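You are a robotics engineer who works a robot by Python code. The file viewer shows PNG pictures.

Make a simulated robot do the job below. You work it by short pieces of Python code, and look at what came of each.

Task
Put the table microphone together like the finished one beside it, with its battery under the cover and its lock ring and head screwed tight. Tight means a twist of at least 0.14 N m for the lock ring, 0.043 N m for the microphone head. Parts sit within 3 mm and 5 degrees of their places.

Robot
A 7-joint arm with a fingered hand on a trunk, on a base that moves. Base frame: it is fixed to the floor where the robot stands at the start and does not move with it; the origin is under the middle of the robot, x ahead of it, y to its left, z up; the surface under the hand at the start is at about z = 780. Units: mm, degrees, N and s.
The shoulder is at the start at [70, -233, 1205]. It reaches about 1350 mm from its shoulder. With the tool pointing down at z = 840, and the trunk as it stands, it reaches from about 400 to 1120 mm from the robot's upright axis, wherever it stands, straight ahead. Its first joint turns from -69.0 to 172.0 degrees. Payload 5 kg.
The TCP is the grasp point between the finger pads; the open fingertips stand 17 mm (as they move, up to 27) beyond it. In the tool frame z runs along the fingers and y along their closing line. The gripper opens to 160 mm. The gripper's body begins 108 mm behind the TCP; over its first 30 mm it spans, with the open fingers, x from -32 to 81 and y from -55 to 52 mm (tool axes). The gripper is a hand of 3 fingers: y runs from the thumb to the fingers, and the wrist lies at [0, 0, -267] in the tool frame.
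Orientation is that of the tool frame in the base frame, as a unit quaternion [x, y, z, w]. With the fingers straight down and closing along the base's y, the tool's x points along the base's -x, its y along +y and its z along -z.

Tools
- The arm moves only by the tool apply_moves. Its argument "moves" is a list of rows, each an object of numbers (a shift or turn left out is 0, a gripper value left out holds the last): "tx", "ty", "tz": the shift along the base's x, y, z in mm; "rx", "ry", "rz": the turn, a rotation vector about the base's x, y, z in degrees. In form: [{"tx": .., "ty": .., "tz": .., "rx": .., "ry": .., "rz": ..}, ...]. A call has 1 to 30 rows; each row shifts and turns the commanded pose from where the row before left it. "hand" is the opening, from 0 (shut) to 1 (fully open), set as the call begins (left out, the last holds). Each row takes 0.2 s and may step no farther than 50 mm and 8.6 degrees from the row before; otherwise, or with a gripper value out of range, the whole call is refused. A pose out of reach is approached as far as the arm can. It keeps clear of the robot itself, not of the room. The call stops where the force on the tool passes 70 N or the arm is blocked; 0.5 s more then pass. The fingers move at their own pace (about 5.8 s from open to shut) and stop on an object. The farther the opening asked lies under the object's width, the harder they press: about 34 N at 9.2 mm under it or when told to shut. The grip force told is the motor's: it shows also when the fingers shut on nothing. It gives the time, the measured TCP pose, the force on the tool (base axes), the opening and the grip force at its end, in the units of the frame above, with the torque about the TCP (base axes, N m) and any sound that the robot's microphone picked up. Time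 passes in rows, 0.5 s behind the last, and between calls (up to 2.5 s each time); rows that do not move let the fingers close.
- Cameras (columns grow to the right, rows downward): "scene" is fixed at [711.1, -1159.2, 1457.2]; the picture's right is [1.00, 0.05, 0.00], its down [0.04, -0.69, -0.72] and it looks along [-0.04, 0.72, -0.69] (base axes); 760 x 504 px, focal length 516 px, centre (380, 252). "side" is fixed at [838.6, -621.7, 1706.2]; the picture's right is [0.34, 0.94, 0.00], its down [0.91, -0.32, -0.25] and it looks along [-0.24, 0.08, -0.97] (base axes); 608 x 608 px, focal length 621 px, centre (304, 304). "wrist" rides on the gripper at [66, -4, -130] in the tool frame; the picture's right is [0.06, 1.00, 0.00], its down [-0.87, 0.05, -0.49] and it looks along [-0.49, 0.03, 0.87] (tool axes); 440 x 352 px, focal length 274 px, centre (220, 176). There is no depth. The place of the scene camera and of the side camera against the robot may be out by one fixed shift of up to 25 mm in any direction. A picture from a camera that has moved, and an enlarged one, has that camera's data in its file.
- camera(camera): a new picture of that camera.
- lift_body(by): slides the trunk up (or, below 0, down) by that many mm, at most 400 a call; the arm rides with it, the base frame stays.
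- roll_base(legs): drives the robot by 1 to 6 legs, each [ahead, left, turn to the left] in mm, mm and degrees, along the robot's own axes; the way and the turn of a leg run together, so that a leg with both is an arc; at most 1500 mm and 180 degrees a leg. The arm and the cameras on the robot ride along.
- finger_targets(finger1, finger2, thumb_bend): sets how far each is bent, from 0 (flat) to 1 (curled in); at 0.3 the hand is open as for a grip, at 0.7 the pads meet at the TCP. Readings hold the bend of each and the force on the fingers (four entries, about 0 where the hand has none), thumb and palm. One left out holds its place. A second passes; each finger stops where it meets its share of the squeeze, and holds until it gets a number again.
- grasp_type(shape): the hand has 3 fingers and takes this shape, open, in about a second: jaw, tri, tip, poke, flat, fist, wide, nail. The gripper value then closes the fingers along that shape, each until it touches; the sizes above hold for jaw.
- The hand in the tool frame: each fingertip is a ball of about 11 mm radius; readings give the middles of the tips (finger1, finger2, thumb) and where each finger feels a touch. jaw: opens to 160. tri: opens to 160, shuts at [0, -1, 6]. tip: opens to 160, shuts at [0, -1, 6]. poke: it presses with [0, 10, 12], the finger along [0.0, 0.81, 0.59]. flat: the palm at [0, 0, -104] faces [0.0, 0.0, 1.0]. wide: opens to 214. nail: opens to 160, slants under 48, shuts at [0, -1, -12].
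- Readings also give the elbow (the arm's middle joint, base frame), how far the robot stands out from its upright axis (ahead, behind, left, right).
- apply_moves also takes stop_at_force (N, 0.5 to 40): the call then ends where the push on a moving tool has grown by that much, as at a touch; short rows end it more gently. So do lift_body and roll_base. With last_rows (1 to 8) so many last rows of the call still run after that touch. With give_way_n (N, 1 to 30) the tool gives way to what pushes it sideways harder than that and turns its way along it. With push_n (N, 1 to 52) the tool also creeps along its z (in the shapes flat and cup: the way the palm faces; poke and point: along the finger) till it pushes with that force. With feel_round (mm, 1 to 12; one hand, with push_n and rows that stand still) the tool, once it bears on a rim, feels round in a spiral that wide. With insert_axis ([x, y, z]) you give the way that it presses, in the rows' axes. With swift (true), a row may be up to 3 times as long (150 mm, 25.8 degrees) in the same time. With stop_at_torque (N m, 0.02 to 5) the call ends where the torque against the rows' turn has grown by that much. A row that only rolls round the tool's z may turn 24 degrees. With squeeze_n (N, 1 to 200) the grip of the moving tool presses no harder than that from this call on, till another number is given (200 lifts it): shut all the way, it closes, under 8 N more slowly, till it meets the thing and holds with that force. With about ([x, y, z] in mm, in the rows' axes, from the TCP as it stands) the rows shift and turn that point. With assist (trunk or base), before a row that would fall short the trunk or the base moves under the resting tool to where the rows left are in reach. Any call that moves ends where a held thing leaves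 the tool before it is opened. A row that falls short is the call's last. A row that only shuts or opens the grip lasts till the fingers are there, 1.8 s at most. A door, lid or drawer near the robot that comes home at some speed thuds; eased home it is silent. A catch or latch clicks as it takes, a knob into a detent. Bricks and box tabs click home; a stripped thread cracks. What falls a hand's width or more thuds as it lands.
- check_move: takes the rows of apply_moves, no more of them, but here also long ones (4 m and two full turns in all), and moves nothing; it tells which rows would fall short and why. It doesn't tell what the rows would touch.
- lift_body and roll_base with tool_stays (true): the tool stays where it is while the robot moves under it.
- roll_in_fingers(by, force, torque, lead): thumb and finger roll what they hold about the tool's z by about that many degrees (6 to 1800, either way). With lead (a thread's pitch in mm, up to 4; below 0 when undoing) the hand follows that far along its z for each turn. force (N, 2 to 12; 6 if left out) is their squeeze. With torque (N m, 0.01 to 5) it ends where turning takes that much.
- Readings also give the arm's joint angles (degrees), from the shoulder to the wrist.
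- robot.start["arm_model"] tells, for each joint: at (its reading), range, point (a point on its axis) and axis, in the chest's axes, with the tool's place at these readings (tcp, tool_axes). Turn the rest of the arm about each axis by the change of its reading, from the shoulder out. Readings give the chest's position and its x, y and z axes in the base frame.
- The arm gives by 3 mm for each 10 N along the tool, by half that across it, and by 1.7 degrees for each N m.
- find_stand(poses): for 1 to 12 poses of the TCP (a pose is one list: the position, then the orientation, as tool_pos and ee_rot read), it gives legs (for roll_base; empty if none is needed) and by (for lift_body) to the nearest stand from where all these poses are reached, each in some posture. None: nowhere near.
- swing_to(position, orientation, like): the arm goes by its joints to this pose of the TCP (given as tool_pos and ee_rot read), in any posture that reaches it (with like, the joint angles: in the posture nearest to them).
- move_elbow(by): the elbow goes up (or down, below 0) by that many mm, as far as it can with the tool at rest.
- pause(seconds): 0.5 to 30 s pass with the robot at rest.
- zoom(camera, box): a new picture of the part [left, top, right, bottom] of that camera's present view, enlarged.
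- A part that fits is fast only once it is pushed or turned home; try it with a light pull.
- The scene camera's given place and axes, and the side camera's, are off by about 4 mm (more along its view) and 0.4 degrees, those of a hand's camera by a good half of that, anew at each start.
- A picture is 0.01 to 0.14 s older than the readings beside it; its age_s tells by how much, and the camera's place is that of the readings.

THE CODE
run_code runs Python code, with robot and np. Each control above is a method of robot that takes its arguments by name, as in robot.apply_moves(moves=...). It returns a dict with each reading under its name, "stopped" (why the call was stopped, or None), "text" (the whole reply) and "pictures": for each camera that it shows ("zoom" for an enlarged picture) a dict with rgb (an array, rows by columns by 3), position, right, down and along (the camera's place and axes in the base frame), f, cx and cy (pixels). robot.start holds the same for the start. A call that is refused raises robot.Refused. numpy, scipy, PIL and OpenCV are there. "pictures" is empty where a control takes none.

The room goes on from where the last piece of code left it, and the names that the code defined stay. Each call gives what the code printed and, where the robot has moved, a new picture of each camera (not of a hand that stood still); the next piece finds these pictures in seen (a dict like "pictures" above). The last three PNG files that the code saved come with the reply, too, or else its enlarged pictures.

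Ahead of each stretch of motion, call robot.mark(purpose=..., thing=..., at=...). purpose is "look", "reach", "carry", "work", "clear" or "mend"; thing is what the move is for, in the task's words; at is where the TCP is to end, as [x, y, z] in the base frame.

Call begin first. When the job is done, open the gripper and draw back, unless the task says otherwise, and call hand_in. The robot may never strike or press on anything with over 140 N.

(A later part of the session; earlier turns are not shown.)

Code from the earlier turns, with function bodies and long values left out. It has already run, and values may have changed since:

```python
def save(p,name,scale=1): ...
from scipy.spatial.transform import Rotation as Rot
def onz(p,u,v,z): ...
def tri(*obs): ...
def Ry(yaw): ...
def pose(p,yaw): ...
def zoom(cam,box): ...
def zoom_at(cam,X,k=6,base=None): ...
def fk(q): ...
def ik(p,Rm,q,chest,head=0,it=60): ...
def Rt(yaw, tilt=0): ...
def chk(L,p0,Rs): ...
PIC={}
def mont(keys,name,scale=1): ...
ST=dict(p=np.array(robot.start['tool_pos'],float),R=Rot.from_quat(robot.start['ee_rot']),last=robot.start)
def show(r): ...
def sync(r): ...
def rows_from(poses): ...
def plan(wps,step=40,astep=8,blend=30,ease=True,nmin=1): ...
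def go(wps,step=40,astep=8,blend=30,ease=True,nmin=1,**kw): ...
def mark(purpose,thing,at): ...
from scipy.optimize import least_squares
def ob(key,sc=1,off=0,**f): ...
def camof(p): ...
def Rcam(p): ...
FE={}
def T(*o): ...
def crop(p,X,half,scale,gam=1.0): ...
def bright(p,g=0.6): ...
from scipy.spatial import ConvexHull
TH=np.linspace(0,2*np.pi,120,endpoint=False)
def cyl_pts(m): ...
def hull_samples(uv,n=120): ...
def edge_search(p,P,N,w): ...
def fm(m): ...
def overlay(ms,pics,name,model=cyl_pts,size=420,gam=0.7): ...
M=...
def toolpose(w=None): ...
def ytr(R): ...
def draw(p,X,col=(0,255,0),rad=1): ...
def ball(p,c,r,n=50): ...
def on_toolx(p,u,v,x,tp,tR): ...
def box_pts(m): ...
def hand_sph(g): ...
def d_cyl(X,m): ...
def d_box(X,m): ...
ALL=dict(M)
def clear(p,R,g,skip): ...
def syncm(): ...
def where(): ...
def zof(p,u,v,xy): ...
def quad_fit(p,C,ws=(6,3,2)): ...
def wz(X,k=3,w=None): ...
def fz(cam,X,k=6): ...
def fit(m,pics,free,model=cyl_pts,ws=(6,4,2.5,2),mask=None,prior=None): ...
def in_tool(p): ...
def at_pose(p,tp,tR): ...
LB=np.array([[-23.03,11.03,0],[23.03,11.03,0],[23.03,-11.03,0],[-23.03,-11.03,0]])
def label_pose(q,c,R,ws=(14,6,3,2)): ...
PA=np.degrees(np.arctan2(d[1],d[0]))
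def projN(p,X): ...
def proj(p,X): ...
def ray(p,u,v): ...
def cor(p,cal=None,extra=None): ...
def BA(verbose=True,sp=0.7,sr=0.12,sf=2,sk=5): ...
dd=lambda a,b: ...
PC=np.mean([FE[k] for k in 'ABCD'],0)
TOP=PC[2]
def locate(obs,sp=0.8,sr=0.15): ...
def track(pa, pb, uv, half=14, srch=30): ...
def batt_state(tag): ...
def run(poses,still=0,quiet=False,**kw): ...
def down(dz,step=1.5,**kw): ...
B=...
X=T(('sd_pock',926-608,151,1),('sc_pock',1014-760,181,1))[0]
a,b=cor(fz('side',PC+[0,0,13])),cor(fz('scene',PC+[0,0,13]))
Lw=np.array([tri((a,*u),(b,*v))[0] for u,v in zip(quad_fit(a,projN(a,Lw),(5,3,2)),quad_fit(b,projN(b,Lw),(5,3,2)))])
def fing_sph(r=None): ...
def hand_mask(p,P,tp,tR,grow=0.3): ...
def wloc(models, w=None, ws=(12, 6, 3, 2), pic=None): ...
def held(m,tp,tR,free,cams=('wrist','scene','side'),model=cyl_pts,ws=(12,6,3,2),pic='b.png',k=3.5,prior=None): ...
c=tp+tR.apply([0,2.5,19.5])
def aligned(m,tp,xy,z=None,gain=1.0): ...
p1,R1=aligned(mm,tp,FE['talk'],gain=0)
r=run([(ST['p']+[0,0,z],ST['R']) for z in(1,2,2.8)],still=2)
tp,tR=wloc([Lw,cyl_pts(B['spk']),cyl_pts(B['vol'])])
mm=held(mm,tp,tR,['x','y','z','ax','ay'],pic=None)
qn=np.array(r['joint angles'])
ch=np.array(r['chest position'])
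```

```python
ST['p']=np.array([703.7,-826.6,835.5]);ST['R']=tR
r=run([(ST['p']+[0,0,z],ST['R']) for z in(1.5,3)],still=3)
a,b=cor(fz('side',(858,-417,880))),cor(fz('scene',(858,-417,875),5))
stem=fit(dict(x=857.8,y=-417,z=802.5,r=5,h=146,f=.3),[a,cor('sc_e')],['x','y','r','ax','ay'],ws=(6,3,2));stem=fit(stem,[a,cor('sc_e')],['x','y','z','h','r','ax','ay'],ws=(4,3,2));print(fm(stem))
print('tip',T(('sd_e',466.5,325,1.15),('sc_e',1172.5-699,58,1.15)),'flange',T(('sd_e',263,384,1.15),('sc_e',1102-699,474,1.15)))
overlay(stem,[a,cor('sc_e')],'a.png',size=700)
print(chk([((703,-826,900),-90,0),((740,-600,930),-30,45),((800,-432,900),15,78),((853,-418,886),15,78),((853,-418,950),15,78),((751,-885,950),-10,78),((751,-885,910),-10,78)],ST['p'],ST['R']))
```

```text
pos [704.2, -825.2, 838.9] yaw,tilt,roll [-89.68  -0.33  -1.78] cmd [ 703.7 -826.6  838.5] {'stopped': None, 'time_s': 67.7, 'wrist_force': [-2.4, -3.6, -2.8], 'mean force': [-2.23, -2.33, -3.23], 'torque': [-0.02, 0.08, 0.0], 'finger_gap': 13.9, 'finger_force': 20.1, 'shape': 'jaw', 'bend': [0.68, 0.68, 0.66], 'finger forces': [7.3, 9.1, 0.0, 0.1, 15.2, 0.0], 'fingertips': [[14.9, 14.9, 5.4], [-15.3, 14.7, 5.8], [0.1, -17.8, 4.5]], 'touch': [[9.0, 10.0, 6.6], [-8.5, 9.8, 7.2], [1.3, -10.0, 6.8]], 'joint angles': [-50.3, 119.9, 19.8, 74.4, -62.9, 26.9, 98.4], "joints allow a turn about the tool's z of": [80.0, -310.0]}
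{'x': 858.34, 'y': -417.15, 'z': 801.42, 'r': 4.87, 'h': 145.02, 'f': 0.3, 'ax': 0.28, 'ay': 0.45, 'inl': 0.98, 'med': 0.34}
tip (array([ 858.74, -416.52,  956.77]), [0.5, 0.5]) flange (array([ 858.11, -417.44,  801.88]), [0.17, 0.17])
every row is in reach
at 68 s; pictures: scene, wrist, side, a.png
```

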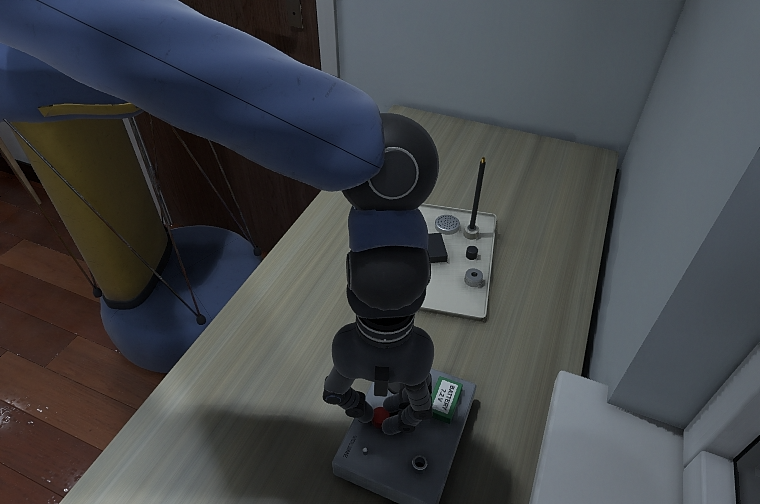

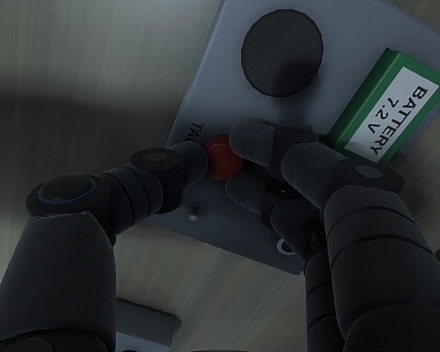

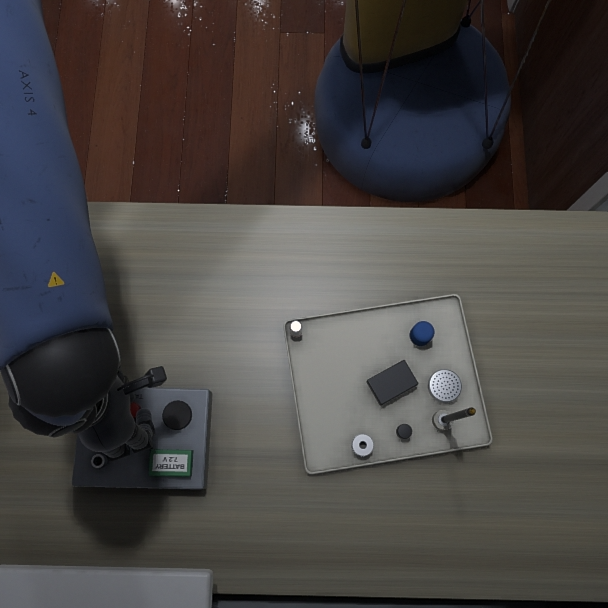

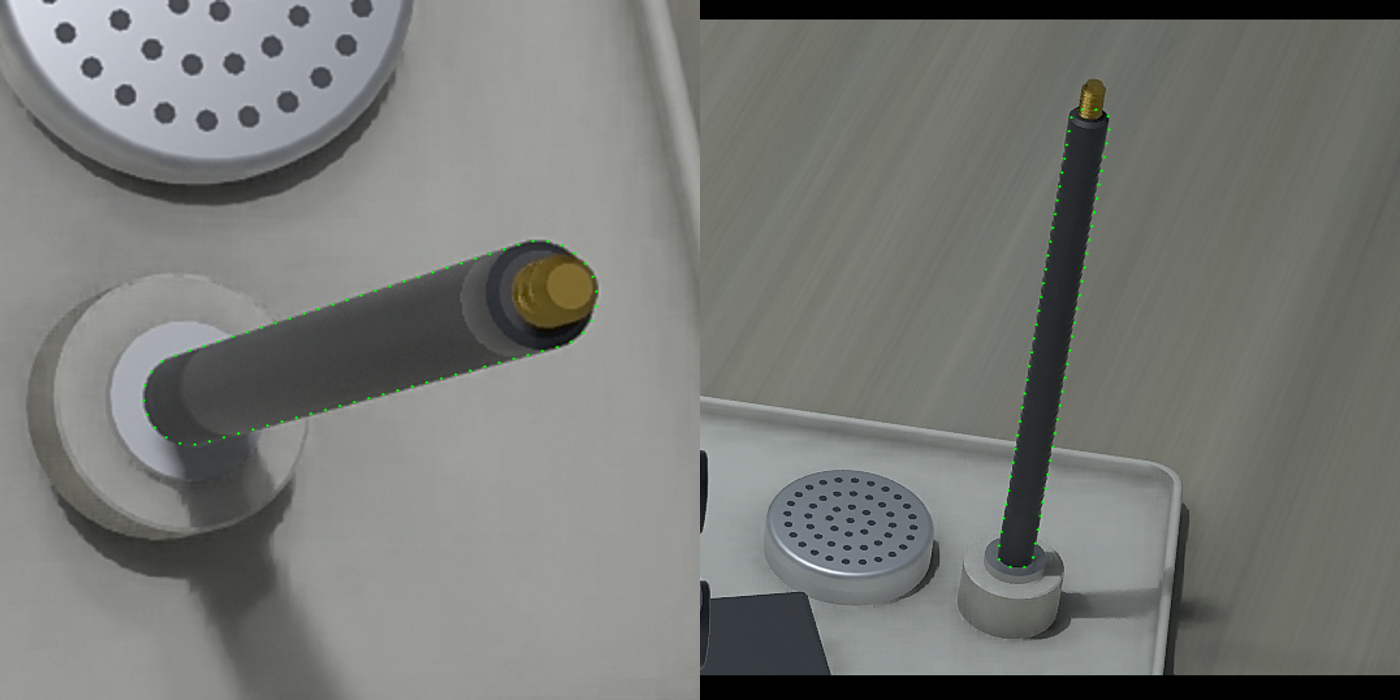

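```python
ALL.pop('red')
ALL['unit']=dict(x=740.5,y=-825.5,z=778,l=182,w=137,h=38.6,a=69.5);ALL['u_red']=dict(x=FE['talk'][0],y=FE['talk'][1],z=TOP,r=12,h=13.5)
ALL['u_sock']=dict(x=FE['socket'][0],y=FE['socket'][1],z=TOP,r=9.5,h=14.2);ALL['u_batt']=dict(x=PC[0],y=PC[1],z=TOP,l=56,w=34,h=13,a=69.5);ALL['u_spk']=B['spk'];ALL['u_vol']=B['vol']
ALL['fin']=dict(x=562,y=-1043,z=778,r=22,h=255);ALL['finbase']=dict(x=570,y=-1105,z=778,l=190,w=145,h=58,a=69.5)
ALL['floor']=dict(x=765,y=-650,z=700,l=1400,w=580,h=82.6,a=69.5)
ALL['sill']=dict(x=935+0.936*150-0.352*400,y=-775-0.352*150-0.936*400,z=700,l=800,w=300,h=175,a=69.5)
def pathclear(poses,g,skip=()):
    return [clear(p,R,g,skip) for p,R in poses]
SX=np.array([858.5,-416.8,885]);Rs_=Rt(15,78);gs=SX-Rs_.apply([0,-0.3,5.3]);zt=Rs_.apply([0,0,1])
p=ST['p']
poses=plan([(p+[0,0,45],Rt(-90)),(gs-zt*95+[0,0,12],Rt(12,74)),(gs-zt*14,Rs_)],step=32,blend=35)
poses=[(p-[0,0,1],ST['R'])]+poses
print(len(poses),pathclear(poses,32))
print(robot.check_move(moves=rows_from(poses[:30]))['text'])
assert min(c[0] for c in pathclear(poses[3:],32))>=4
mark('reach','gooseneck stem',gs)
r=run(poses,hand=30/160)
```

```text
22 [(3, 'unit'), (11, 'u_red'), (30, 'u_red'), (40, 'u_red'), (47, 'u_red'), (50, 'u_spk'), (52, 'u_spk'), (54, 'unit'), (59, 'unit'), (71, 'unit'), (88, 'unit'), (91, 'head'), (87, 'head'), (87, 'head'), (90, 'head'), (86, 'blue'), (77, 'blue'), (70, 'stem'), (53, 'stem'), (28, 'stem'), (16, 'stem'), (12, 'stem')]
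every row is in reach
fingertips at the last pose, as now bent (base frame): [[840.0, -405.0, 875.0], [846.0, -403.0, 904.0], [849.0, -437.0, 890.0]]
pos [840.8, -421.8, 892.8] yaw,tilt,roll [13.64 78.    1.22] cmd [ 840.19 -421.4   889.01] {'stopped': None, 'time_s': 73.3, 'wrist_force': [0.2, -0.3, 0.3], 'torque': [-0.01, 0.0, -0.03], 'finger_gap': 28.3, 'finger_force': 0.0, 'shape': 'jaw', 'bend': [0.63, 0.63, 0.63], 'finger forces': [0.1, 0.0, 0.1, 0.0, 0.1, 0.0], 'fingertips': [[14.6, 25.7, 5.2], [-15.4, 24.9, 6.8], [0.3, -27.1, 4.8]], 'joint angles': [-61.8, 116.8, 14.8, 116.5, 40.9, -27.2, -3.2], "joints allow a turn about the tool's z of": [170.0, -180.0]}
at 73 s; pictures: scene, wrist, side
```

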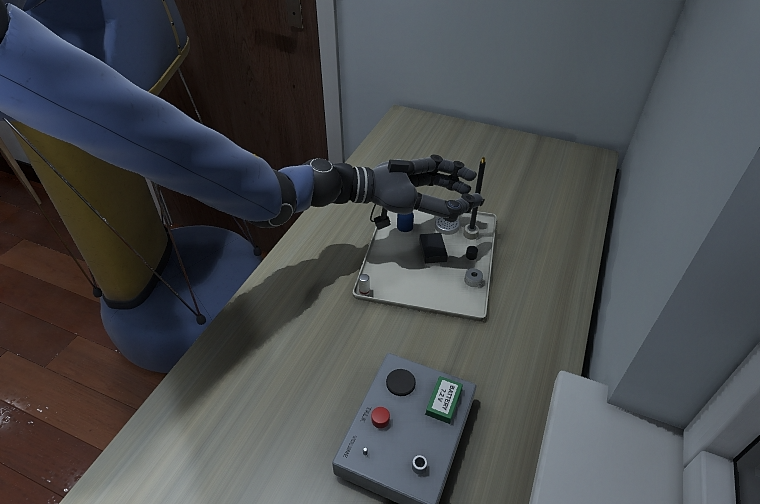

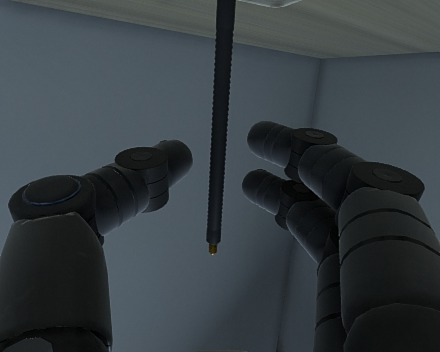

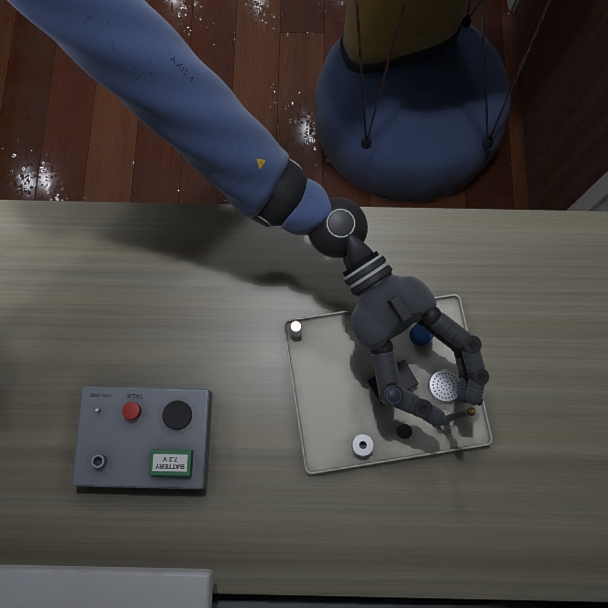

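```python
tp,tR=where();print((tR*ST['R'].inv()).as_rotvec(degrees=True))
tips=tR.apply(np.array(r['fingertips']))+tp
o=[]
for cam in('side','scene'):
    PIC[cam+'15']=fz(cam,tp+[5,0,0]);q=bright(cor(cam+'15'))
    for c,rr_ in zip(tips,(10.6,10.6,11.5)): q=draw(q,ball(q,c,rr_),rad=.7)
    q=draw(q,SX,(255,0,0),2);o.append(q)
mont(o,'a.png',1.15)
PIC['hs']=fz('scene',tp+tR.apply([0,0,-135]));PIC['hd']=fz('side',tp+tR.apply([0,0,-135]),4.5)
mont([bright(PIC['hd']),bright(PIC['hs'])],'b.png',1.15)
q=cor(seen['wrist']);print(fm(fit(dict(stem),[q],['x','y'],ws=(4,2,2))))
```

```text
settled [ 841.32 -422.18  893.  ] [13.72 77.98  1.04]
[ 0.2   0.07 -0.26]
{'x': 871.06, 'y': -415.15, 'z': 801.42, 'r': 4.87, 'h': 145.02, 'f': 0.3, 'ax': 0.28, 'ay': 0.45, 'inl': 0.93, 'med': 0.45}
at 73 s; pictures: a.png, b.png
```

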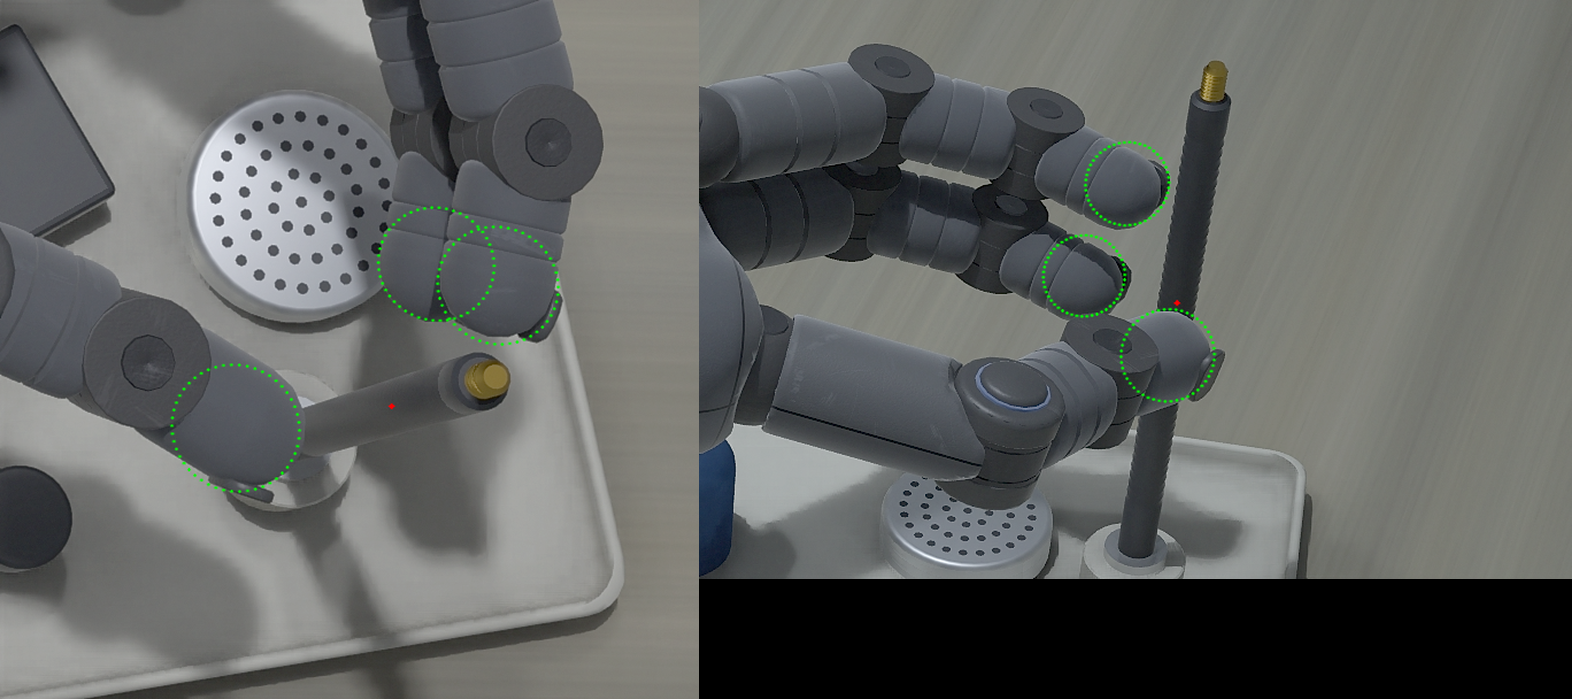

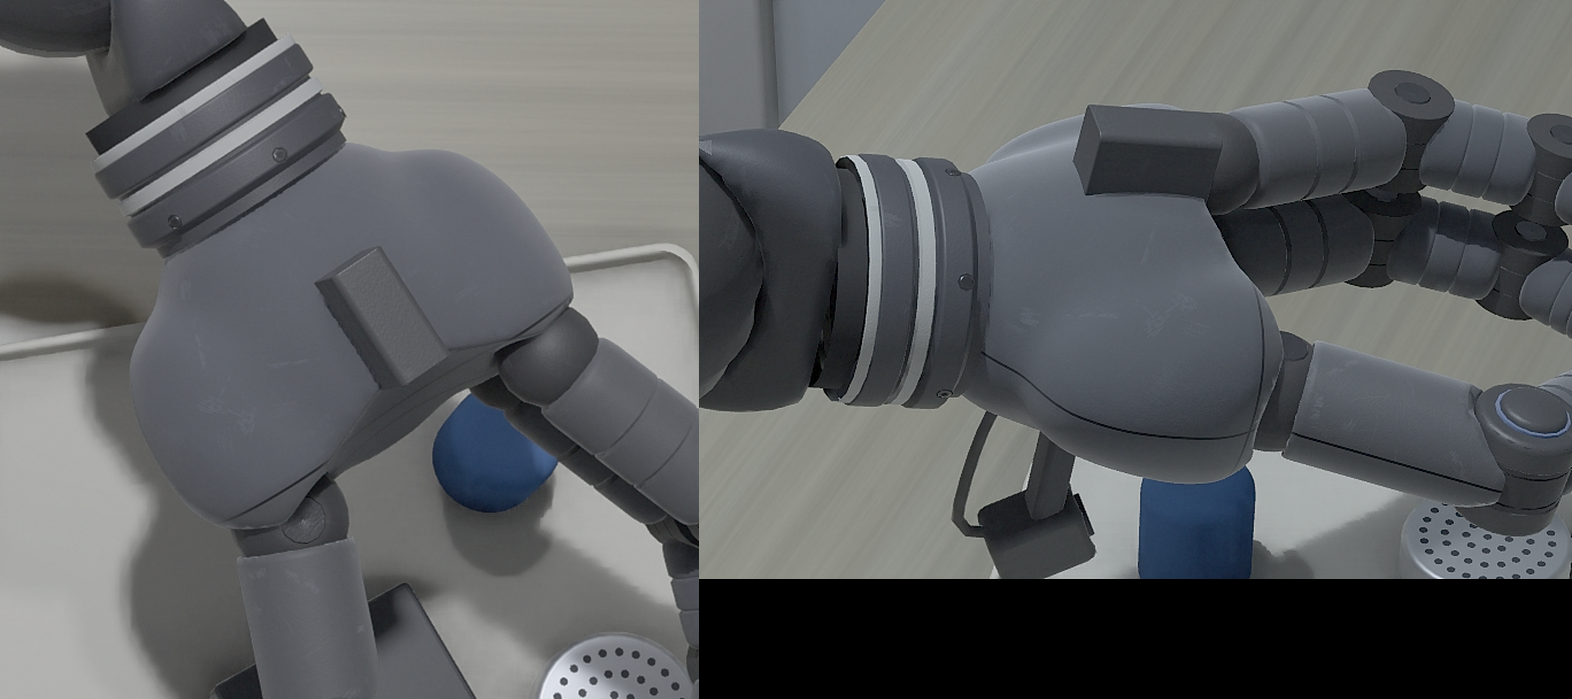

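```python
for a,b in[((327,275),(1100,135)),((381,247),(1088,106)),((447,355),(1213,112)),((397,387),(1222,140))]:
    X,e=T(('hd',*a,1.15),('hs',b[0]-699,b[1],1.15));print(tR.inv().apply(X-tp),e)
ST['p']=np.array([840.7,-421.8,892.8]);ST['R']=tR
r=go([(gs+[0,0,3],Rs_)],step=6)
r=run([],still=6,hand=0,squeeze_n=25)
tp,tR=where();o=[]
for cam in('side','scene'):
    PIC[cam+'16']=fz(cam,SX);o.append(bright(cor(cam+'16')))
mont(o,'a.png',1.15)
```

```text
[ -47.83   -6.64 -156.85] [0.09, 0.09]
[ -45.78    8.49 -155.5 ] [0.44, 0.44]
[ -47.62    6.85 -125.64] [0.17, 0.17]
[ -48.99   -7.39 -126.73] [0.5, 0.5]
pos [854.2, -414.9, 886.0] yaw,tilt,roll [15.72 77.87 -0.44] cmd [ 853.41 -417.85  889.1 ] {'stopped': None, 'time_s': 74.3, 'wrist_force': [0.5, 1.0, 0.1], 'torque': [0.01, -0.02, 0.03], 'finger_gap': 28.3, 'finger_force': 0.1, 'shape': 'jaw', 'bend': [0.63, 0.63, 0.63], 'finger forces': [0.1, 0.1, 0.0, 0.0, 0.0, 0.0], 'fingertips': [[14.6, 25.7, 5.2], [-15.4, 24.9, 6.8], [0.3, -27.1, 4.8]], 'joint angles': [-63.4, 118.5, 16.0, 114.9, 41.0, -27.2, -2.2], "joints allow a turn about the tool's z of": [170.0, -180.0]}
pos [853.8, -415.2, 886.3] yaw,tilt,roll [15.94 77.69 -0.74] cmd [ 853.41 -417.85  889.1 ] {'stopped': None, 'time_s': 76.9, 'wrist_force': [-0.1, -0.5, -0.2], 'mean force': [0.09, -0.18, -0.01], 'torque': [-0.02, -0.01, 0.0], 'finger_gap': 5.5, 'finger_force': 25.0, 'shape': 'jaw', 'bend': [0.69, 0.7, 0.69], 'finger forces': [11.7, 10.6, 0.0, 0.0, 23.5, 0.0], 'fingertips': [[15.3, 13.4, 5.7], [-14.7, 11.5, 5.6], [-0.3, -13.4, 3.5]], 'touch': [[15.7, 6.0, 6.1], [-13.3, 5.1, 2.6], [0.5, -3.8, 3.1]], 'joint angles': [-63.3, 118.5, 15.9, 114.9, 40.9, -27.2, -2.2], "joints allow a turn about the tool's z of": [170.0, -180.0]}
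settled [ 854.74 -416.5   887.96] [16.53 77.81 -1.24]
at 77 s; pictures: scene, wrist, side, a.png
```

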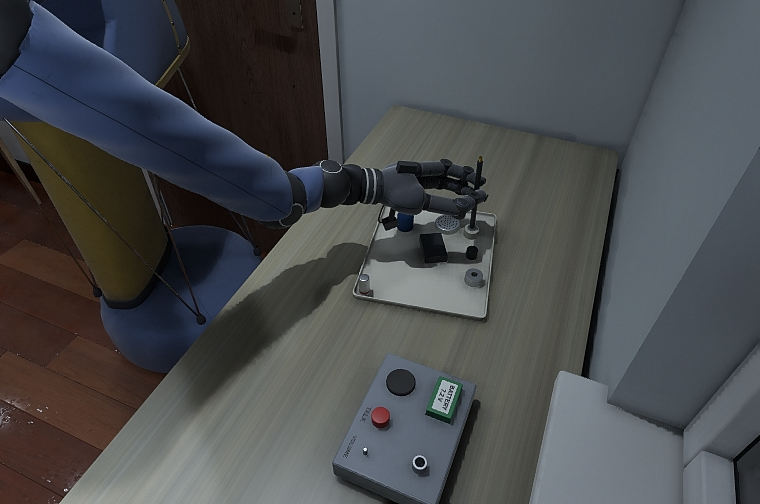

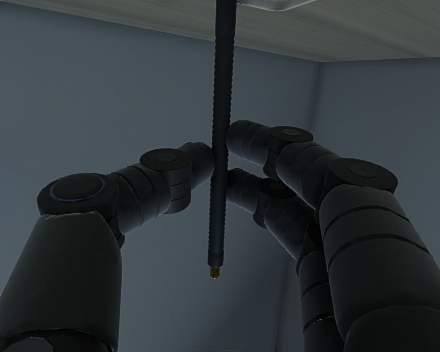

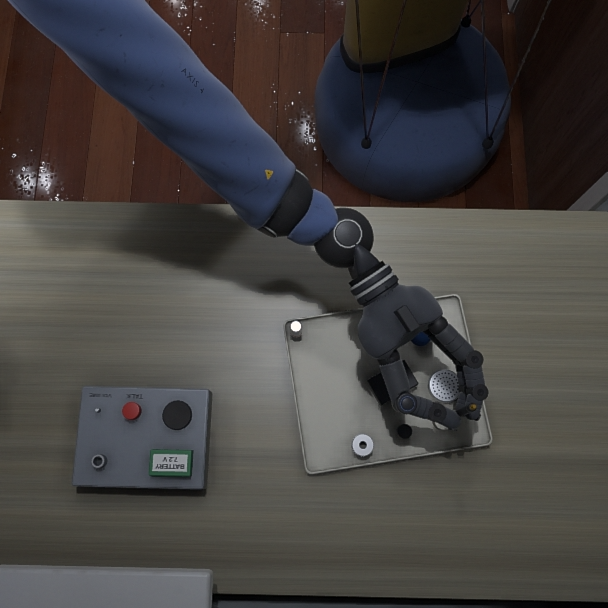

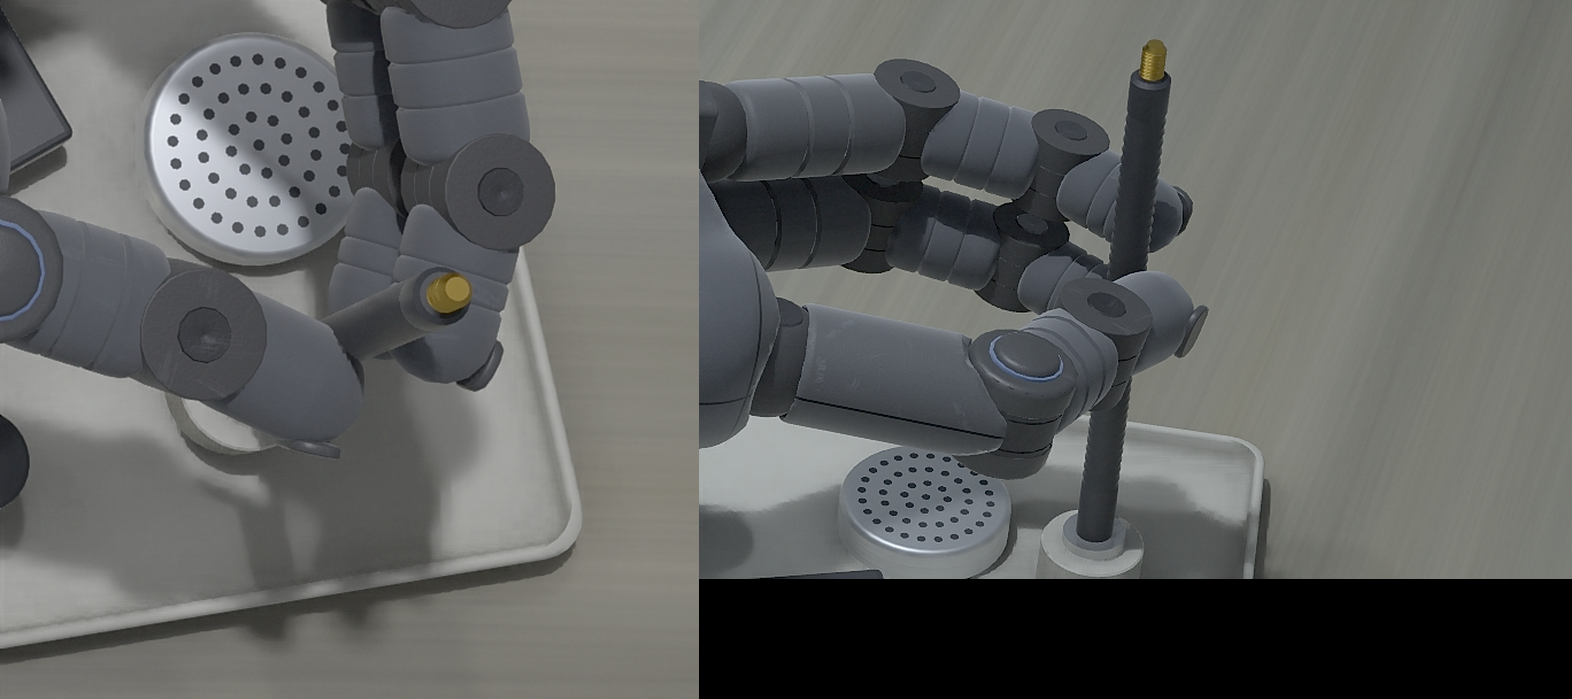

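```python
mark('carry','gooseneck stem',(751,-884.5,920))
ST['p']=np.array([854,-415.8,887]);ST['R']=Rot.from_rotvec(0.5*(tR*ST['R'].inv()).as_rotvec())*ST['R']
r=run([(ST['p']+[0,0,z],ST['R']) for z in(1.5,4,8,13,18,23,28,33,38)],stop_at_force=6)
tp,tR=where();o=[]
for cam in('side','scene'):
    PIC[cam+'17']=fz(cam,SX+[0,0,18],6 if cam=='side' else 4.6);o.append(bright(cor(cam+'17')))
mont(o,'a.png',1.15)
```

```text
pos [852.7, -416.1, 924.5] yaw,tilt,roll [16.06 77.85 -0.85] cmd [ 854.  -415.8  925. ] {'stopped': None, 'time_s': 79.3, 'wrist_force': [0.6, 0.4, -0.8], 'torque': [0.0, 0.0, 0.01], 'finger_gap': 4.8, 'finger_force': 25.1, 'shape': 'jaw', 'bend': [0.69, 0.7, 0.69], 'finger forces': [11.8, 9.8, 0.0, 0.1, 22.5, 0.0], 'fingertips': [[15.3, 13.4, 5.7], [-14.7, 11.5, 5.6], [-0.3, -13.4, 3.5]], 'touch': [[14.9, 4.6, 7.1], [-14.6, 5.1, 0.6], [1.0, -4.1, 2.7]], 'joint angles': [-57.3, 116.8, 14.8, 117.2, 36.1, -27.2, -0.7], "joints allow a turn about the tool's z of": [170.0, -180.0]}
settled [ 853.63 -415.71  926.01] [16.23 77.87 -0.96]
at 79 s; pictures: scene, wrist, side, a.png
```

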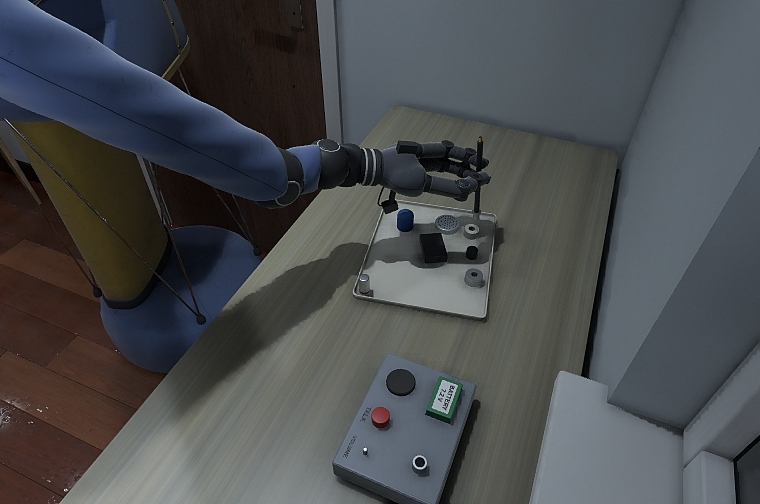

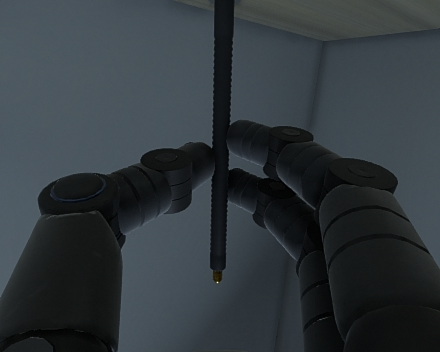

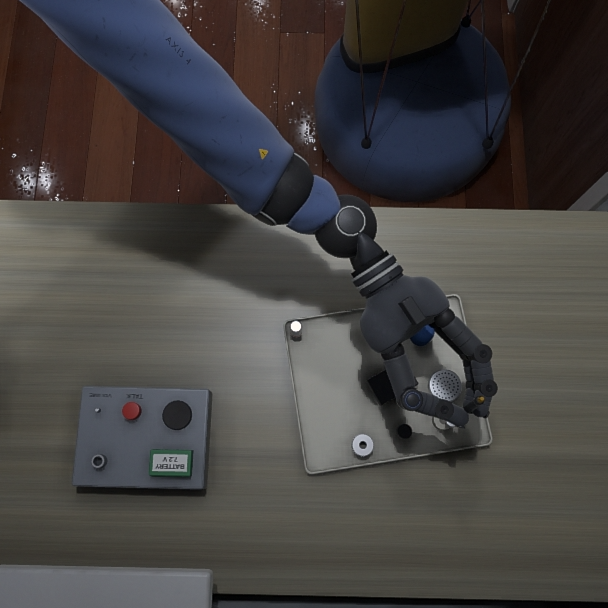

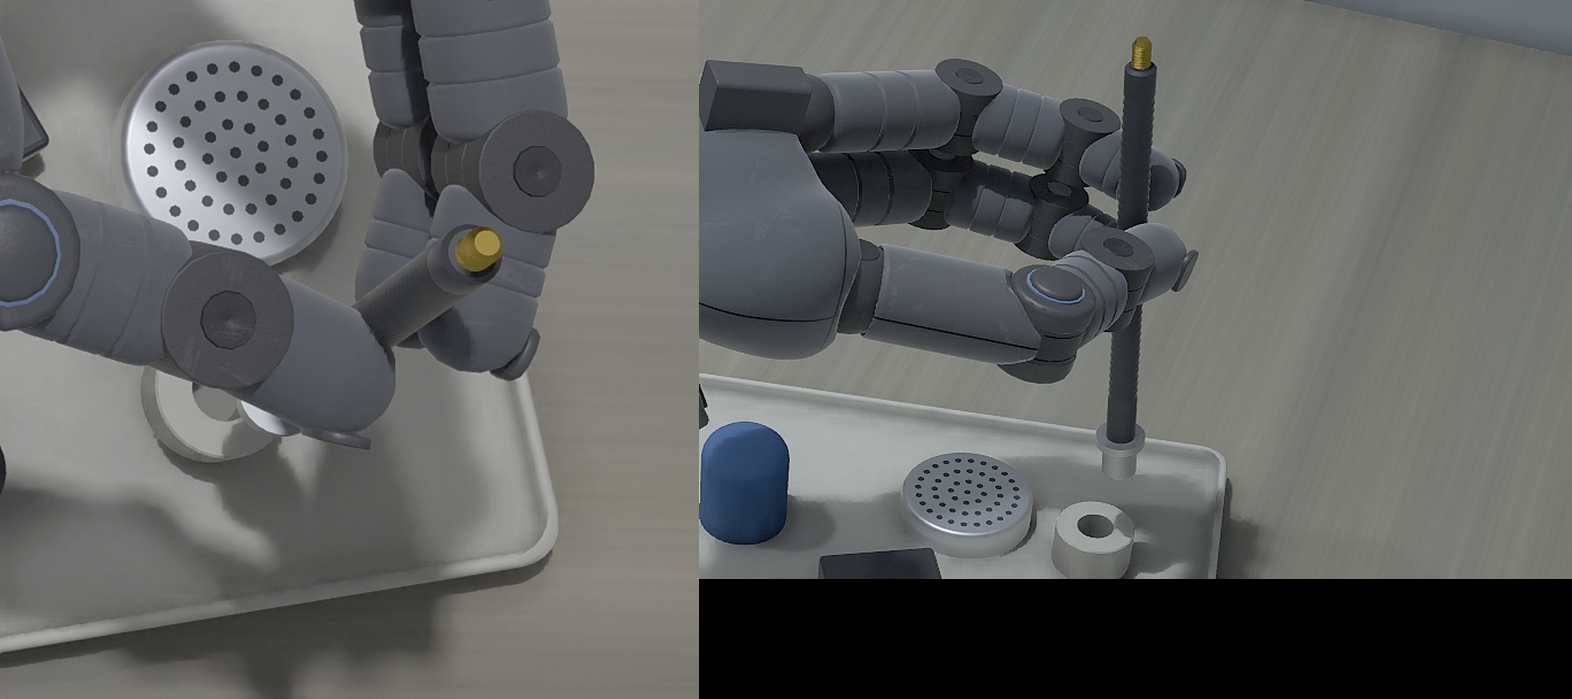

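```python
def stem_from(top,p,u,v,L=154.9):
    o,d=ray(p,u,v);b=(top-o)@d;c=(top-o)@(top-o)-L*L;t=b+np.sqrt(b*b-c);fl=o+t*d;a=(top-fl)/L
    return fl,a,np.degrees(np.arctan(a[:2]/a[2]))
t16=T(('side16',456,290,1.15),('scene16',1155-699,45,1.15));print(t16,stem_from(t16[0],cor('scene16'),(1094.5-699)/1.15,532/1.15))
t17=T(('side17',487,243,1.15),('scene17',1143-699,41,1.15));fl,a,lean=stem_from(t17[0],cor('scene17'),(1121-699)/1.15,436/1.15);print(t17,fl,lean)
PIC['s17b']=fz('scene',fl);q=crop(cor('s17b'),fl-[0,0,6],60,6,.6);save(draw(draw(q,fl,(255,0,0),2),np.array([fl-a*k for k in(3,10,13,16,19)]),rad=2),'a.png')
print('socket inner r',np.linalg.norm(onz(cor('sc_sock'),525,352.5,FE['socket'][2])-onz(cor('sc_sock'),588,352.5,FE['socket'][2]))/2)
```

```text
(array([ 854.09, -414.1 ,  957.33]), [0.49, 0.49]) (array([ 858.18, -417.5 ,  802.52]), array([-0.03,  0.02,  1.  ]), array([-1.52,  1.26]))
(array([ 848.86, -412.89,  994.59]), [0.35, 0.35]) [ 861.88 -416.56  840.28] [-4.82  1.36]
socket inner r 6.340692953091397
at 79 s; pictures: a.png
```

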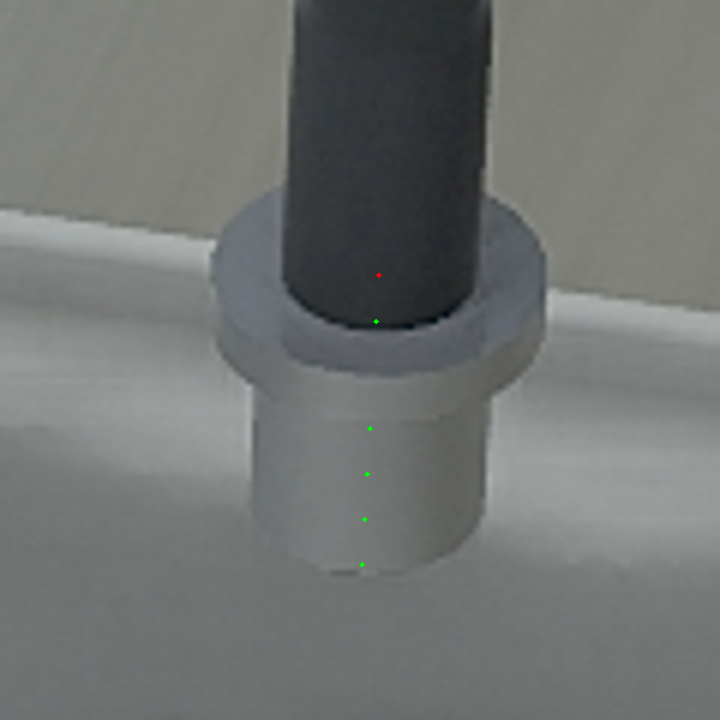

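```python
pa=PIC['scene17'];uv=((1143-699)/1.15,50/1.15);uv2=((1121-699)/1.15,445/1.15)
pb=fz('scene',SX+[0,0,18],4.6);print(track(pa,pb,uv)-uv,track(pa,pb,uv2)-uv2)
r=robot.pause(seconds=0.5);show(r)
pb=fz('scene',SX+[0,0,18],4.6);print(track(pa,pb,uv)-uv,track(pa,pb,uv2)-uv2,'px per mm',pa['f']/930)
```

```text
[-0.01 -0.  ] [-0.03 -0.01]
pos [852.7, -416.1, 924.6] yaw,tilt,roll [15.72 77.87 -0.44] cmd [ 854.  -415.8  925. ] {'stopped': None, 'time_s': 79.8, 'wrist_force': [0.1, -0.4, 0.4], 'mean force': [-0.18, -0.04, -0.57], 'torque': [-0.01, 0.01, 0.0], 'finger_gap': 4.8, 'finger_force': 24.3, 'shape': 'jaw', 'bend': [0.69, 0.7, 0.69], 'finger forces': [12.0, 9.8, 0.0, 0.0, 22.6, 0.1], 'fingertips': [[15.3, 13.4, 5.7], [-14.7, 11.5, 5.6], [-0.3, -13.4, 3.5]], 'touch': [[14.5, 4.8, 7.3], [-14.1, 5.0, 0.7], [0.9, -4.5, 2.8]], 'joint angles': [-57.4, 116.8, 14.8, 117.2, 36.1, -27.2, -0.7]}
[-0.05  0.12] [-0.06  0.03] px per mm 2.5545161290322578
at 80 s; pictures: scene, wrist, side, 192_zoom.png, 194_zoom.png
```

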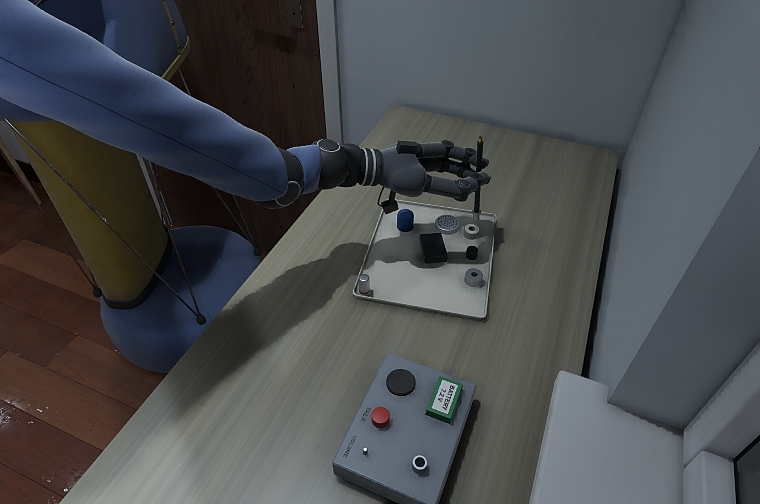

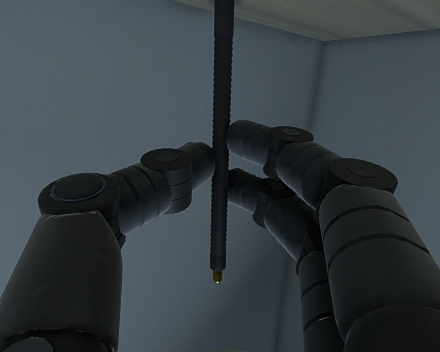

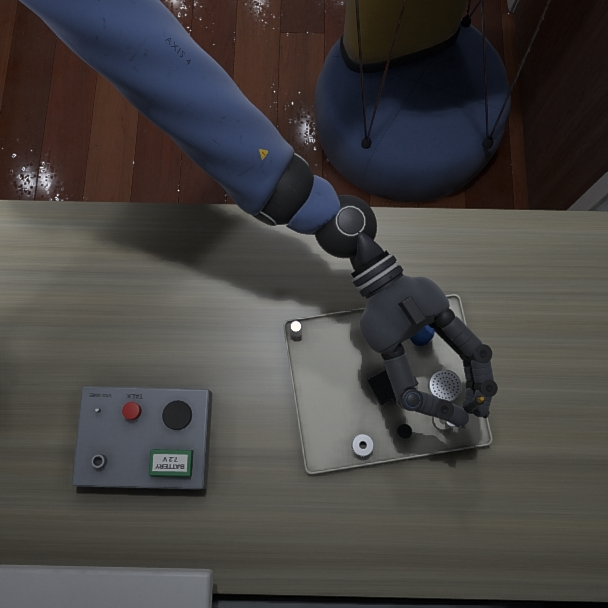

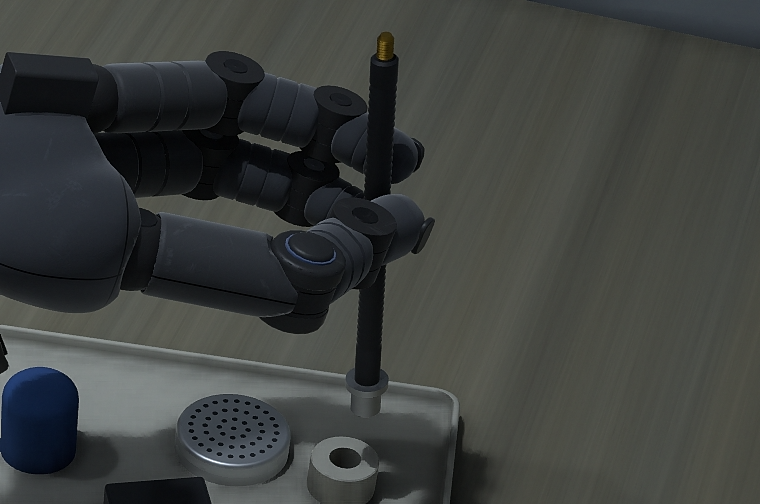

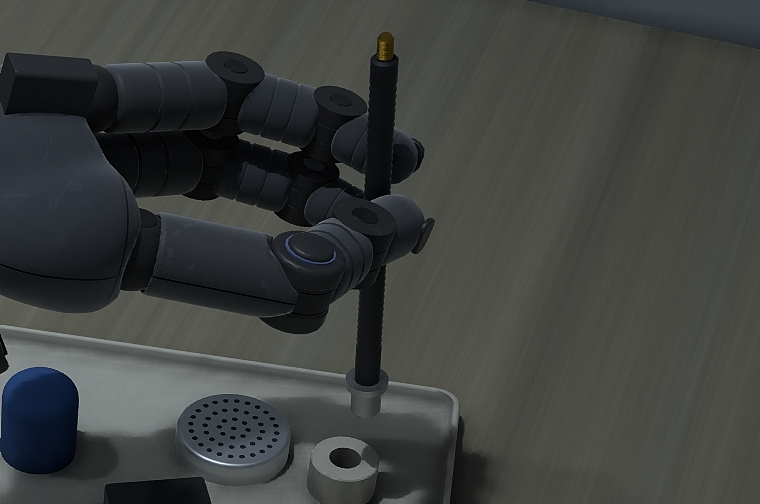

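```python
ST['p']=np.array([853.2,-416,925.1])
pb_=fl-a*15
Rl=Rot.from_euler('z',-28,degrees=True)*Rot.align_vectors([[0,0,1]],[a])[0]
SK=FE['socket'].copy();Rp=Rl*ST['R'];pp=SK+[0,0,9]+Rl.apply(ST['p']-pb_);print(pp,ytr(Rp))
ALL.pop('stem')
poses=plan([(ST['p']+[-4,-18,38],ST['R']),(pp+[0,0,28],Rp),(pp,Rp)],step=28,blend=25)
print(len(poses),min(pathclear(poses,6)),robot.check_move(moves=rows_from(poses[:30]))['text'])
mark('carry','gooseneck stem',pp-[0,0,21])
r=run(poses)
tp,tR=where()
PIC['side18']=fz('side',SK+[0,0,100]);PIC['scene18']=fz('scene',SK+[0,0,100],5)
mont([bright(PIC['side18']),bright(PIC['scene18'])],'a.png',1.15)
```

```text
[ 754.01 -886.    939.99] [-21.15  73.43   8.57]
21 (71, 'blue') every row is in reach
fingertips at the last pose, as now bent (base frame): [[760.0, -874.0, 924.0], [767.0, -879.0, 953.0], [756.0, -900.0, 938.0]]
pos [755.6, -887.0, 939.6] yaw,tilt,roll [-21.1   73.43   8.47] cmd [ 754.01 -886.    939.99] {'stopped': None, 'time_s': 84.3, 'wrist_force': [0.1, 0.6, -0.6], 'torque': [0.0, 0.05, -0.01], 'finger_gap': 4.9, 'finger_force': 24.9, 'shape': 'jaw', 'bend': [0.69, 0.7, 0.69], 'finger forces': [12.2, 10.0, 0.0, 0.0, 22.3, 0.0], 'fingertips': [[14.6, 12.3, 5.7], [-14.7, 11.5, 5.6], [-0.3, -13.4, 3.5]], 'touch': [[14.8, 4.7, 5.8], [-14.3, 5.0, 0.5], [2.0, -3.5, 3.2]], 'joint angles': [-8.2, 109.1, -38.4, 98.8, 27.4, -16.2, 20.7], "joints allow a turn about the tool's z of": [160.0, -230.0]}
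settled [ 756.36 -886.31  940.3 ] [-20.5   73.41   7.94]
at 84 s; pictures: scene, wrist, side, a.png
```

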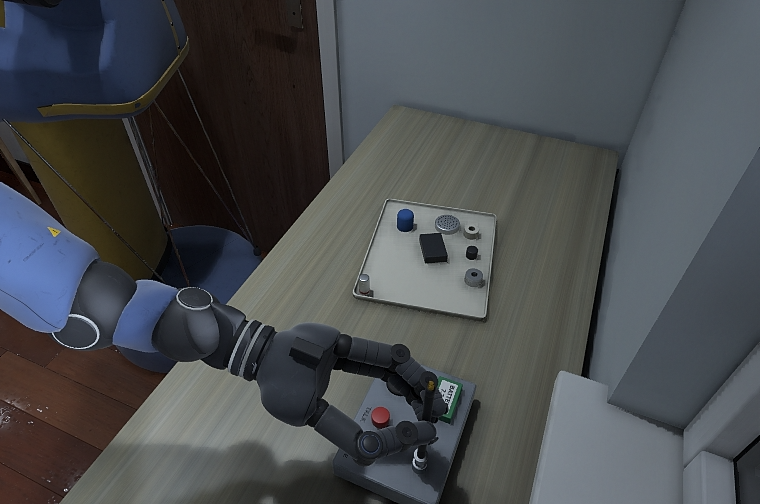

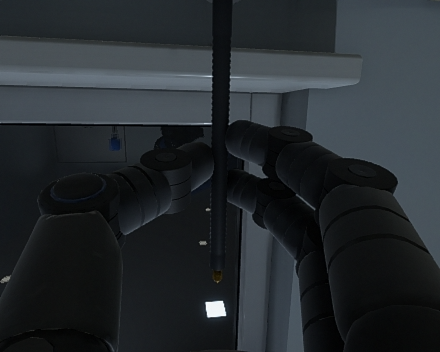

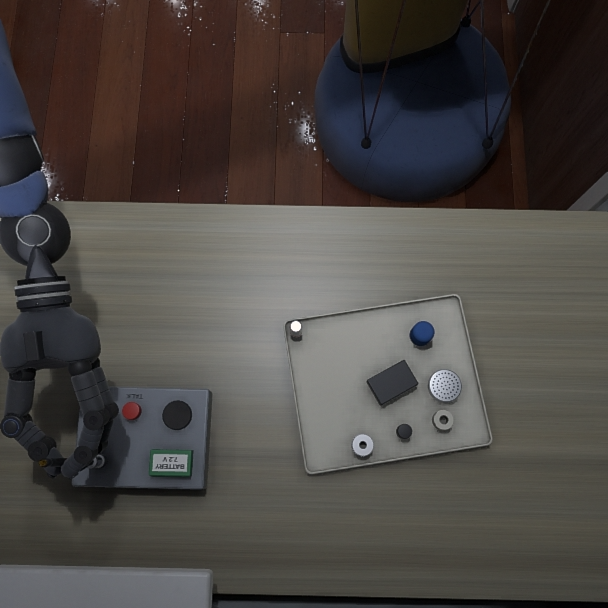

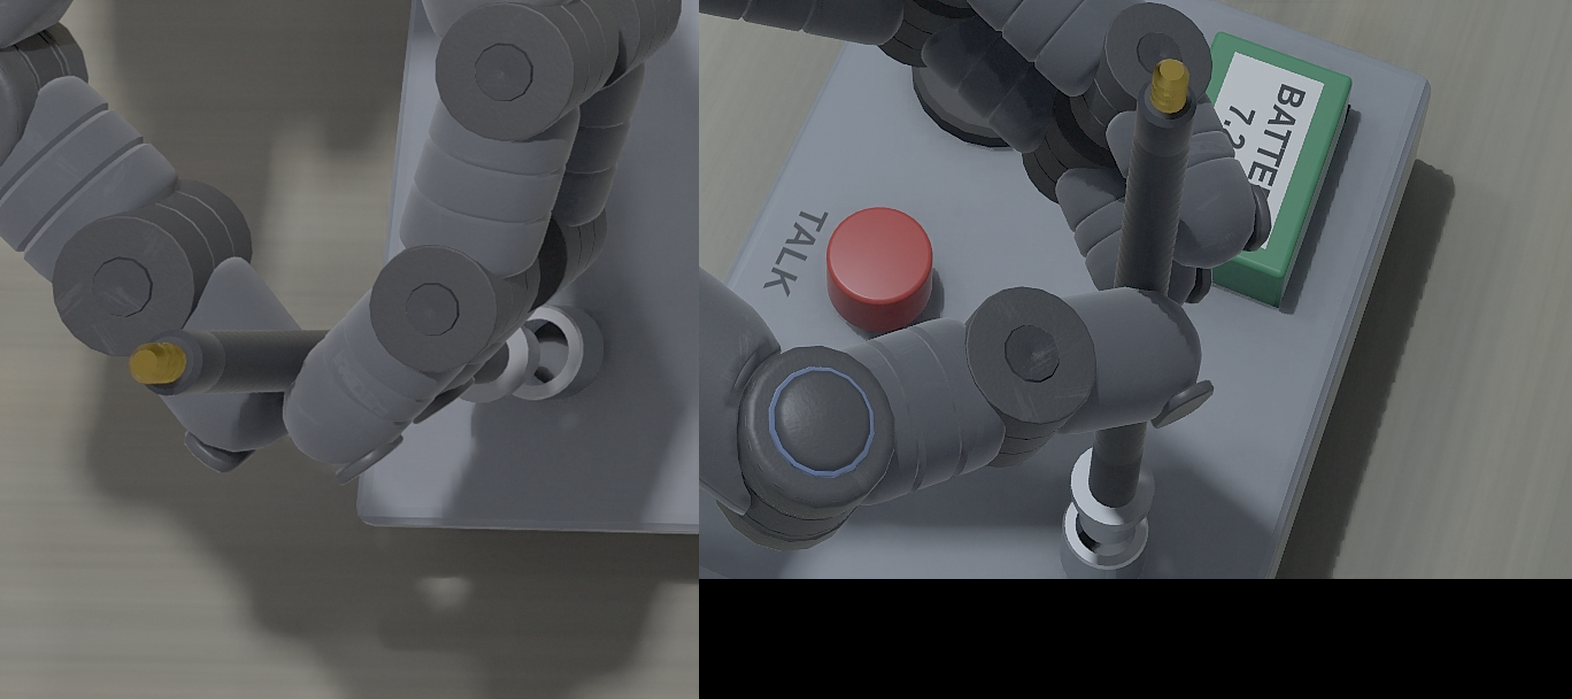

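```python
def circ_pts(m): return np.c_[m['x']+m['r']*np.cos(TH),m['y']+m['r']*np.sin(TH),np.full(len(TH),m['z'])]
def stem_state(tag,top0,fl0,pic='a.png'):
    a,b=cor(fz('side',SK+[0,0,100])),cor(fz('scene',SK+[0,0,100],5));b2=cor(fz('scene',fl0))
    t=fit(dict(x=top0[0],y=top0[1],z=top0[2]-8,r=3,h=8,f=1.6),[a,b],['x','y','z'],ws=(8,4,2,2),mask=lambda i,P,N:(N[:,0]<0.2) if i==0 else (N[:,1]<0.2))
    top=np.array([t['x'],t['y'],t['z']+8])
    f=fit(dict(x=fl0[0],y=fl0[1],z=fl0[2],r=8.3),[a,b2],['x','y','z','r'],model=circ_pts,ws=(4,3,2),mask=lambda i,P,N:(N@[.6,.8]>0.3) if i==0 else (N[:,1]>-0.6),prior=dict(r=(8.3,.05),z=(top[2]-154.9,.3)))
    fl=np.array([f['x'],f['y'],f['z']]);ax=(top-fl)/np.linalg.norm(top-fl);lean=np.degrees(ax[:2]);plug=fl-15*ax
    print('top',top,'flange',fm(f),'lean',lean,'plug-socket',plug-SK)
    mont(overlay(t,[a,b],None,size=380,gam=.55)+overlay(f,[a,b2],None,model=circ_pts,size=380,gam=.55),pic)
    return top,fl,dict(x=plug[0],y=plug[1],z=plug[2],ax=lean[0],ay=lean[1])
top=T(('side18',146,361,1.15),('scene18',1171-699,70,1.15));print(top)
fl,a,lean=stem_from(top[0],cor('scene18'),(1112.5-699)/1.15,485/1.15);print(fl,lean)
top,fl,pl=stem_state('a',top[0],fl)
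```

```text
(array([ 757.11, -888.11, 1010.47]), [0.18, 0.18])
[ 755.97 -888.09  855.57] [ 0.42 -0.01]
top [ 757.44 -888.37 1010.45] flange {'x': 756.18, 'y': -887.7, 'z': 855.14, 'r': 8.53, 'inl': 0.53, 'med': 0.05} lean [ 0.46 -0.25] plug-socket [ 0.03 -2.2   9.39]
at 84 s; pictures: a.png
```

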